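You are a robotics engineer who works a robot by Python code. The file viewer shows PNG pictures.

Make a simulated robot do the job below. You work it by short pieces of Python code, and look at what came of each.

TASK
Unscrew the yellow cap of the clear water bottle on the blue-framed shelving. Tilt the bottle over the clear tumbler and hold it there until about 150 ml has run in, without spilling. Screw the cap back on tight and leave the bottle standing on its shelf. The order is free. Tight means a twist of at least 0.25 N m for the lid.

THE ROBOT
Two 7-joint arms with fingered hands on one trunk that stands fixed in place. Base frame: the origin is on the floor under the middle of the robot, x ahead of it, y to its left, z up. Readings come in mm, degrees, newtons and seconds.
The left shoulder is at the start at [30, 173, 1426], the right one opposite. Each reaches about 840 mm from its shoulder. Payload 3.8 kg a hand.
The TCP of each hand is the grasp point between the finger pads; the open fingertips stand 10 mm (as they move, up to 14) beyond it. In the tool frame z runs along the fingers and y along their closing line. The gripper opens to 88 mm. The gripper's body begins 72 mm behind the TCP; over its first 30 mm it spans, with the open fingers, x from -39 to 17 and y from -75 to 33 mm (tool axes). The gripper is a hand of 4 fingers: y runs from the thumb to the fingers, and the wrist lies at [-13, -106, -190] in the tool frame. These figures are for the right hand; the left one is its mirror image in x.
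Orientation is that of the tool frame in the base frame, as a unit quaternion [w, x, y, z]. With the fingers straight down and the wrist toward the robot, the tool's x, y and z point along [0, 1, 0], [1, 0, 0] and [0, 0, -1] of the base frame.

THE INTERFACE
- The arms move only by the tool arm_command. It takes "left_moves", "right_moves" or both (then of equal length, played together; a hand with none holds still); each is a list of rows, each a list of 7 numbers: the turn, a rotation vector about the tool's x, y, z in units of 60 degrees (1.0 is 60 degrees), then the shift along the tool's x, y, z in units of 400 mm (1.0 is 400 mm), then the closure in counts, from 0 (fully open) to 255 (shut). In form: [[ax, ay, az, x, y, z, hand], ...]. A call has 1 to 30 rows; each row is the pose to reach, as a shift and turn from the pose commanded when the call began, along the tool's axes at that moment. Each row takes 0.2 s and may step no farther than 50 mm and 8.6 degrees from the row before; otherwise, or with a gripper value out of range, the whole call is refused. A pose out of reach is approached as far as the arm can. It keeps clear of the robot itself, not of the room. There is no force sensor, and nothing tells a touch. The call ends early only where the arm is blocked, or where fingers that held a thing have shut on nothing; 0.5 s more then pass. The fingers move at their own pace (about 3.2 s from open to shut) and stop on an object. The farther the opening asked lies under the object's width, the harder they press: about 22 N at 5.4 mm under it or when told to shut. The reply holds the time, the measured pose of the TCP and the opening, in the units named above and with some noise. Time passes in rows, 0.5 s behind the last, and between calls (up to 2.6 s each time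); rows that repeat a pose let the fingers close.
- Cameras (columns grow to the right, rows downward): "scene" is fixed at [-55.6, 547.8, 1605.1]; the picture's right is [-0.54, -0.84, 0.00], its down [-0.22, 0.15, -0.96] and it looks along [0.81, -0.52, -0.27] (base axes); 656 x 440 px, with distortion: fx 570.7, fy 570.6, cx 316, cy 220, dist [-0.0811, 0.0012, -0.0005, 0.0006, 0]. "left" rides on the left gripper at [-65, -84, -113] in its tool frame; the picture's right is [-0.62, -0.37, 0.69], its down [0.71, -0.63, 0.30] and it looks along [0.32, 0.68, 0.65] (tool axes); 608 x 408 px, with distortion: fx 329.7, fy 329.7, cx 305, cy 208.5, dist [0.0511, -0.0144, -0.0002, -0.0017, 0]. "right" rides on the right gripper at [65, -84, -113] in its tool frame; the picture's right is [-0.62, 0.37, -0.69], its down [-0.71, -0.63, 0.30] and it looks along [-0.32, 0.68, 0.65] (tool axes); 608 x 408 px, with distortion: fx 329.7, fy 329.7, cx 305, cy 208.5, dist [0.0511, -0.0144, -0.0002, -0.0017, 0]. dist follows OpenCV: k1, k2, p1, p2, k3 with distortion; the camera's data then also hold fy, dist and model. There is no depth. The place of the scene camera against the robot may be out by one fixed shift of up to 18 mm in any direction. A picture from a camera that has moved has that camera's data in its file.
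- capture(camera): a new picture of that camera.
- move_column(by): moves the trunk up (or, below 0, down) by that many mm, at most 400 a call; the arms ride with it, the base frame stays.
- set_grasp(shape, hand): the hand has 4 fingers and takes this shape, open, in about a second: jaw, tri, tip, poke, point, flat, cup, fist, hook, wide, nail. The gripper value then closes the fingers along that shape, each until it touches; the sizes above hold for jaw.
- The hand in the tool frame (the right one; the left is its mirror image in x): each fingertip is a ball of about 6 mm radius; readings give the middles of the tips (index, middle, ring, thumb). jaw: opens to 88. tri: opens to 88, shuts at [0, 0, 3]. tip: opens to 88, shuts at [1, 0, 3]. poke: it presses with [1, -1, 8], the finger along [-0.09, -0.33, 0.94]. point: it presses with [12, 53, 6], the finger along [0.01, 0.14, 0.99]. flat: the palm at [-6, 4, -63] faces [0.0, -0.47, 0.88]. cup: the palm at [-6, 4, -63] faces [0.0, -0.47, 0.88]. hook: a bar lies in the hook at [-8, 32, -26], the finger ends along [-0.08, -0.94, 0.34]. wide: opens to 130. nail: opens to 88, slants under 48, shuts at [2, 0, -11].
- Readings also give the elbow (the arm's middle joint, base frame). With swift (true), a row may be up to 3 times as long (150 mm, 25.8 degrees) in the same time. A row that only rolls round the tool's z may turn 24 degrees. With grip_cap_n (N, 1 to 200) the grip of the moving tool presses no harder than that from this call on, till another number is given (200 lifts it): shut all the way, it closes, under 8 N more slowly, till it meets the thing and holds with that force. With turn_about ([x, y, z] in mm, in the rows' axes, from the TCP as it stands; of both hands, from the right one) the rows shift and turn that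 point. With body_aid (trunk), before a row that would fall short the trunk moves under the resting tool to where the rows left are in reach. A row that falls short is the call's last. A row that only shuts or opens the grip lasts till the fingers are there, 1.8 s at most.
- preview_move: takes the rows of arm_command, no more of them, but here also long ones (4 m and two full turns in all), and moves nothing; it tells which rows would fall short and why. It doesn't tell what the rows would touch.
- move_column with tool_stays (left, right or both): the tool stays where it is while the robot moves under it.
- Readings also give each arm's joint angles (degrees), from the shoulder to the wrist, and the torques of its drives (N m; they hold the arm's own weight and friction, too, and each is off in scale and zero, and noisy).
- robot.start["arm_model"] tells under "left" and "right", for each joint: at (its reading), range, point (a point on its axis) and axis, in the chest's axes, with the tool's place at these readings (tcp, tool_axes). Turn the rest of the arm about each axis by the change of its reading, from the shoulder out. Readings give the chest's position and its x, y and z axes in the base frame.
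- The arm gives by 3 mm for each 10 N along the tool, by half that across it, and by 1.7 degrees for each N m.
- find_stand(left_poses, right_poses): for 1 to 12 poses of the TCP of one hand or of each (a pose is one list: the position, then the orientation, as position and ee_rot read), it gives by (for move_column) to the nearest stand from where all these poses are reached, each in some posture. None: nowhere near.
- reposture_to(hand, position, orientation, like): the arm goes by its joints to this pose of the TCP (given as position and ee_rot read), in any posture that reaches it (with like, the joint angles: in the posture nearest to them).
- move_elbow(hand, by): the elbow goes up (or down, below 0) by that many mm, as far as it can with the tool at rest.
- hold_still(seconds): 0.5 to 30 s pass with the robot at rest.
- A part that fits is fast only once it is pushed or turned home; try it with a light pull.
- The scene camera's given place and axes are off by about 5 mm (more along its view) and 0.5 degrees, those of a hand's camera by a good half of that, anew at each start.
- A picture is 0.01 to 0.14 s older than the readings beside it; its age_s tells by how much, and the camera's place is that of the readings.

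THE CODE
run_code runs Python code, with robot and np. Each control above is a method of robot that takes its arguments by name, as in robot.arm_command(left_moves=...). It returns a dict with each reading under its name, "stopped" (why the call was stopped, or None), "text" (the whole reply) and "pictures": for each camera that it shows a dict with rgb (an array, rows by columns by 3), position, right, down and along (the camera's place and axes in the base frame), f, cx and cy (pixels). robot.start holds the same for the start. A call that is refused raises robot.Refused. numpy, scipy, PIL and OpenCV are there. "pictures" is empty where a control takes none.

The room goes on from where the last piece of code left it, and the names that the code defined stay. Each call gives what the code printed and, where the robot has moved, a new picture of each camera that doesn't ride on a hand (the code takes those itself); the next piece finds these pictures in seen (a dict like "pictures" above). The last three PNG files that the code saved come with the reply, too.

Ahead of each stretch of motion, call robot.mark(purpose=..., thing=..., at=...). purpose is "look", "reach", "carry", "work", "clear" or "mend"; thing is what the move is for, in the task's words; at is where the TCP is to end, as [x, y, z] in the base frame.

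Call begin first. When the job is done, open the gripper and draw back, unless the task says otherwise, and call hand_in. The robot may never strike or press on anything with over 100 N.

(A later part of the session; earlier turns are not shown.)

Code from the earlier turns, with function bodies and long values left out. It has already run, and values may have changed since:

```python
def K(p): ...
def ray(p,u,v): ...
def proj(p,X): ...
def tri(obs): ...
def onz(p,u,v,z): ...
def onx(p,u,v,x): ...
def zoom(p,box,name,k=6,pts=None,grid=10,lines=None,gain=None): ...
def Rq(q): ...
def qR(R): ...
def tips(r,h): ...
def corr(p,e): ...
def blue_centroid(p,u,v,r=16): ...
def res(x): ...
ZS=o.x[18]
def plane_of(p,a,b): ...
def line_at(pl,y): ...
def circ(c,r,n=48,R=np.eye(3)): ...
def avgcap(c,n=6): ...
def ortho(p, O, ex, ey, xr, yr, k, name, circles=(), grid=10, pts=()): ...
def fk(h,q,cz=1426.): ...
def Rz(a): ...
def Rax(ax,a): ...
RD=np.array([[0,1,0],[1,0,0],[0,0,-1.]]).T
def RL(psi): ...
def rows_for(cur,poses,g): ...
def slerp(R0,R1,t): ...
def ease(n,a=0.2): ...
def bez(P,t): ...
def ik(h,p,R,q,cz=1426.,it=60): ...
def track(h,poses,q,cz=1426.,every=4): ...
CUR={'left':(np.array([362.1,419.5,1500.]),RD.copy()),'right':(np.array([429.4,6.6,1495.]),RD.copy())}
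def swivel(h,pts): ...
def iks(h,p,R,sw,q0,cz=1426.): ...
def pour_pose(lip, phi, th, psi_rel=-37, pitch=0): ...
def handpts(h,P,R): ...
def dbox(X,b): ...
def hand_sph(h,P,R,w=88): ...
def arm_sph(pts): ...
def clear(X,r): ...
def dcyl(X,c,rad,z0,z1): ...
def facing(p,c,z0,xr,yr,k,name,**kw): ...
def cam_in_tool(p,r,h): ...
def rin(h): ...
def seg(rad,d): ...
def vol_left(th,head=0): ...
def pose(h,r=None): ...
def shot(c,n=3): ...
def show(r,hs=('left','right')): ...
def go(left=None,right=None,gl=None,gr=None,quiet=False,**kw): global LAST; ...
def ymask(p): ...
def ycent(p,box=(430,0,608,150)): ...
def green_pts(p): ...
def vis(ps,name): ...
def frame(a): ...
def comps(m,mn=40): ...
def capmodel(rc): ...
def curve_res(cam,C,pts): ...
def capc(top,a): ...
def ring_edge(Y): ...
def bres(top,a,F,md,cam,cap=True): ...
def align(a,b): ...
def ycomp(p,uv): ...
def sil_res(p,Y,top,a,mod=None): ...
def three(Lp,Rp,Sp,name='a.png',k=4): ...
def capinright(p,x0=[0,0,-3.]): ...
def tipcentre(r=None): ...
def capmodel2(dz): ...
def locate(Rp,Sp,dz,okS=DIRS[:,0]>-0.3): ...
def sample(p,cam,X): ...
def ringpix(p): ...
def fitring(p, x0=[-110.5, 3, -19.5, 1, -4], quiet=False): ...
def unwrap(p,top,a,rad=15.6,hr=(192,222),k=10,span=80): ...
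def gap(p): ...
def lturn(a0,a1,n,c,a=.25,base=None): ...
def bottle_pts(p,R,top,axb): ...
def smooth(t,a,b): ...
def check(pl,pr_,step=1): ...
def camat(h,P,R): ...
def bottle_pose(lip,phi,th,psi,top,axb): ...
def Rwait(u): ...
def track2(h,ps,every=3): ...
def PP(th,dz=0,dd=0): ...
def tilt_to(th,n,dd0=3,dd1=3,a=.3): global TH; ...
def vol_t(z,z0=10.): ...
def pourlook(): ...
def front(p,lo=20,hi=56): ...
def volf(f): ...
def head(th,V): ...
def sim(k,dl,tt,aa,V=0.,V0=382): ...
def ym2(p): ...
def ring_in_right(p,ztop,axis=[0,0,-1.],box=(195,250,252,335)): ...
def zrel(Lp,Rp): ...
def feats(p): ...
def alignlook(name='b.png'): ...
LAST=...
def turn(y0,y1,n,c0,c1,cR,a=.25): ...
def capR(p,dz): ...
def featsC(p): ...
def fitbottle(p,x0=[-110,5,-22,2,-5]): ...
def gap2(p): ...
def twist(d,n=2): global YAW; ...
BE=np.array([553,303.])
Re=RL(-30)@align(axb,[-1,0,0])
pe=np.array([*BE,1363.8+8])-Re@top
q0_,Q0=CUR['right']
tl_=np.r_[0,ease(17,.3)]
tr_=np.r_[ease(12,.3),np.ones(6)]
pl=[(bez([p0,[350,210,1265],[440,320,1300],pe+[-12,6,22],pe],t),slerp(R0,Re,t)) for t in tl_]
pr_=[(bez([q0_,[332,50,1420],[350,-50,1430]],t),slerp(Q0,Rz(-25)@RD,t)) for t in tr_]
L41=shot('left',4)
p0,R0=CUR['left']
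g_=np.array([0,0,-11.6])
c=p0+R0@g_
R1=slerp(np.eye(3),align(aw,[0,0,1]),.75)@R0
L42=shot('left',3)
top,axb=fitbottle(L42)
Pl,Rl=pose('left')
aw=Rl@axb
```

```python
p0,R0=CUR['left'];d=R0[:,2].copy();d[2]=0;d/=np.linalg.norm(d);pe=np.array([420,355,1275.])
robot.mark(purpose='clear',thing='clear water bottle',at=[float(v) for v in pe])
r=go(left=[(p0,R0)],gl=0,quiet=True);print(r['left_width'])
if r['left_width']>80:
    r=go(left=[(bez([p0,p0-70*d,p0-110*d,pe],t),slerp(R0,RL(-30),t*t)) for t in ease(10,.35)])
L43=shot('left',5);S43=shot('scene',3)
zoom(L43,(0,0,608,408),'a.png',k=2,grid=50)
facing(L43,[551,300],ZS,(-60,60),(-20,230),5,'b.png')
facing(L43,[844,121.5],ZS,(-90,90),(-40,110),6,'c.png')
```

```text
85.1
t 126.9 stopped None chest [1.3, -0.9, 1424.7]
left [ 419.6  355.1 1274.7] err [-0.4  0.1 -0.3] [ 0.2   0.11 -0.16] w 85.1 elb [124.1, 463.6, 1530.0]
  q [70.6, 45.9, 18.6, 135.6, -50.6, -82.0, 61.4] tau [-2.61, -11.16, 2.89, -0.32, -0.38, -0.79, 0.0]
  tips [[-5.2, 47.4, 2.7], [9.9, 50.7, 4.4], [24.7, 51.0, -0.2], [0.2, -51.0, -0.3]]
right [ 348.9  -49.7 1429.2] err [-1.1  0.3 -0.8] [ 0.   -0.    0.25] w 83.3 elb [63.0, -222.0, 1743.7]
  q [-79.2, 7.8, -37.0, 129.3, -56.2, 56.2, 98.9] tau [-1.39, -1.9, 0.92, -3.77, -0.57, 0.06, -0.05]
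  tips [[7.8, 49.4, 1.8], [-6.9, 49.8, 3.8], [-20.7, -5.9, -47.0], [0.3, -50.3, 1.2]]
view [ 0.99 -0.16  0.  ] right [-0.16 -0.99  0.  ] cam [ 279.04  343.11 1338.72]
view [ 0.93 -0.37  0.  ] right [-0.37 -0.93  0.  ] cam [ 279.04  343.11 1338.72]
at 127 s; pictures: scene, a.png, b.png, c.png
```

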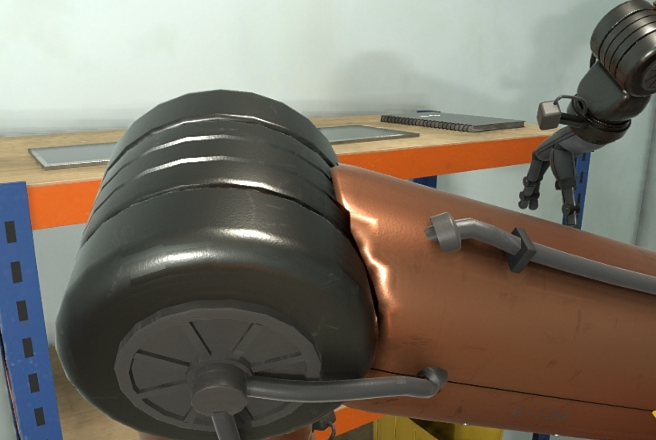

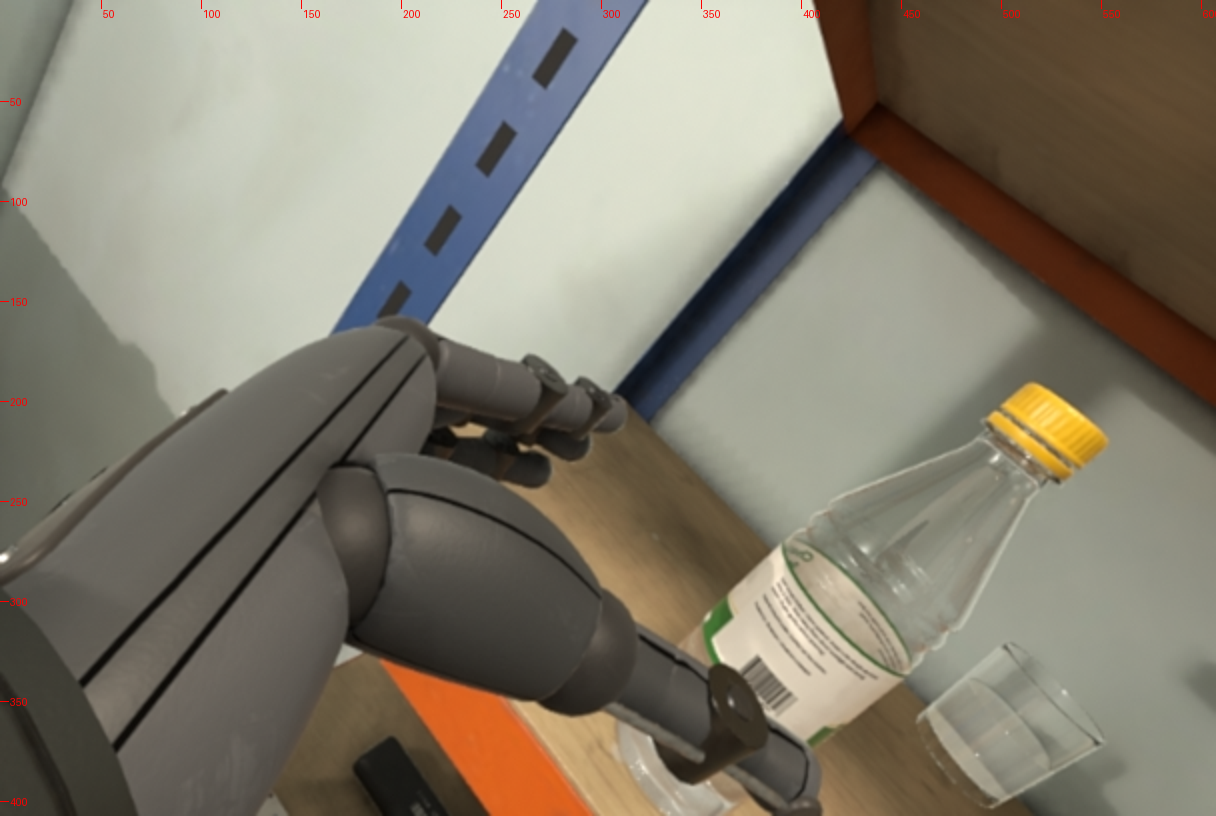

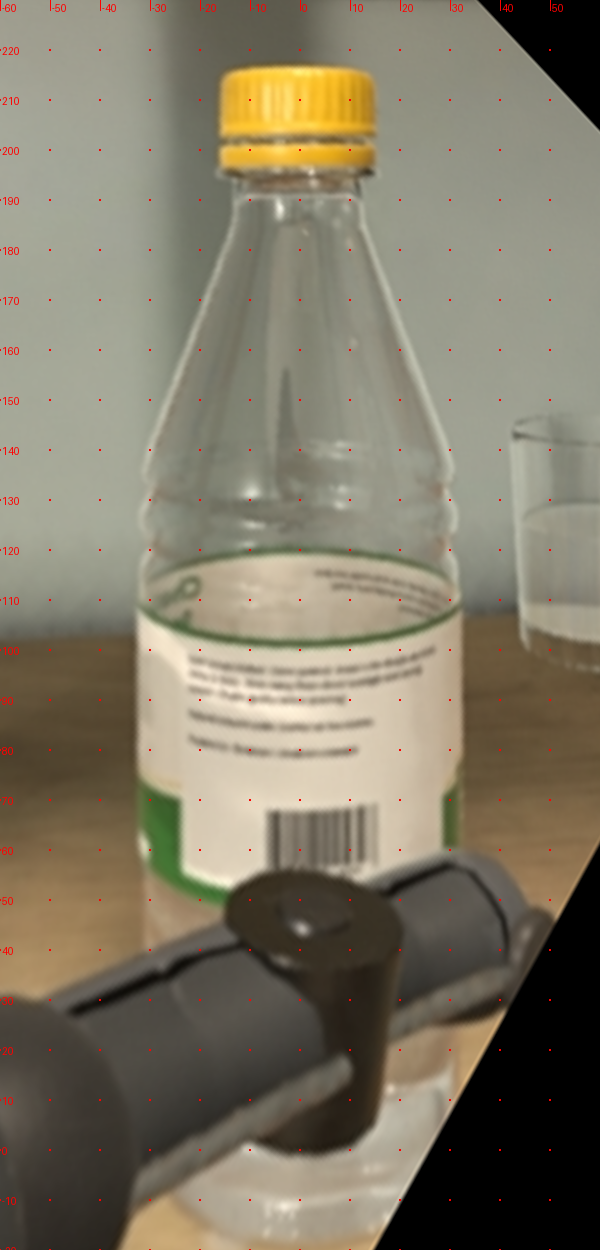

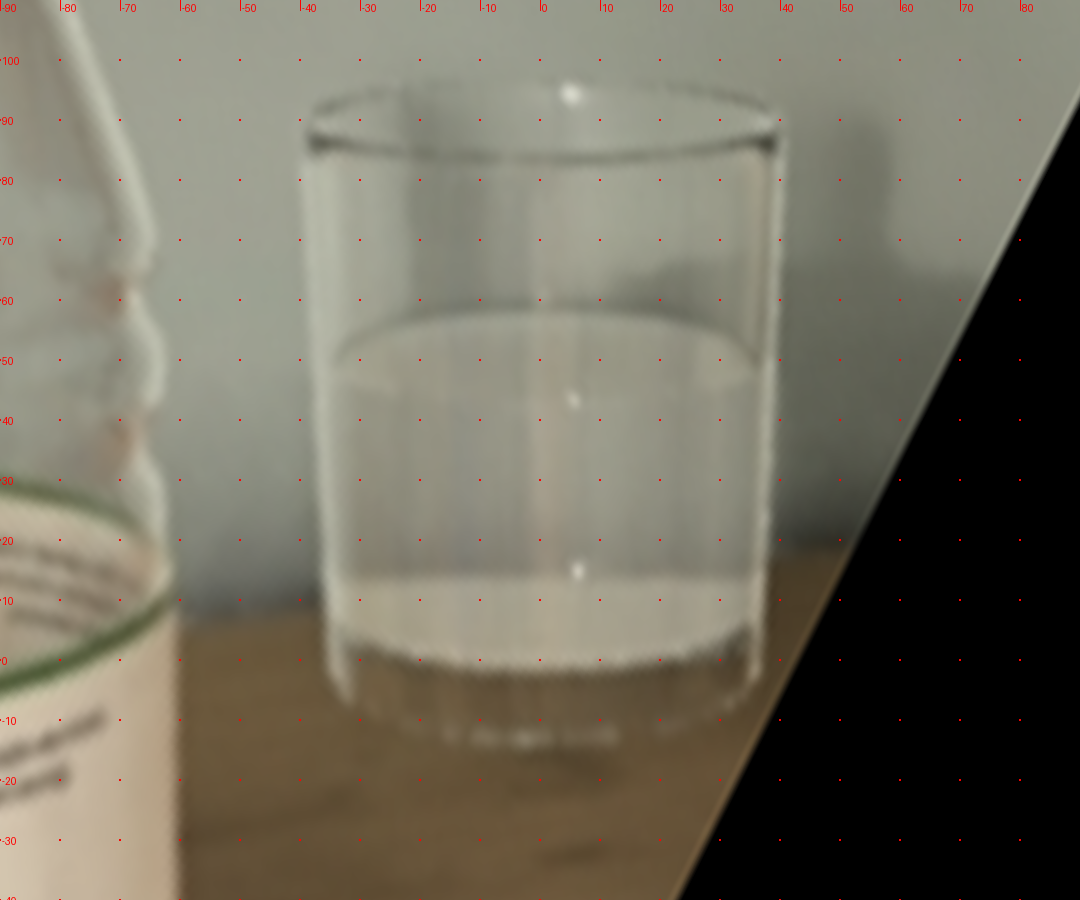

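Request:
hand_in()

```text
Handed in.
```

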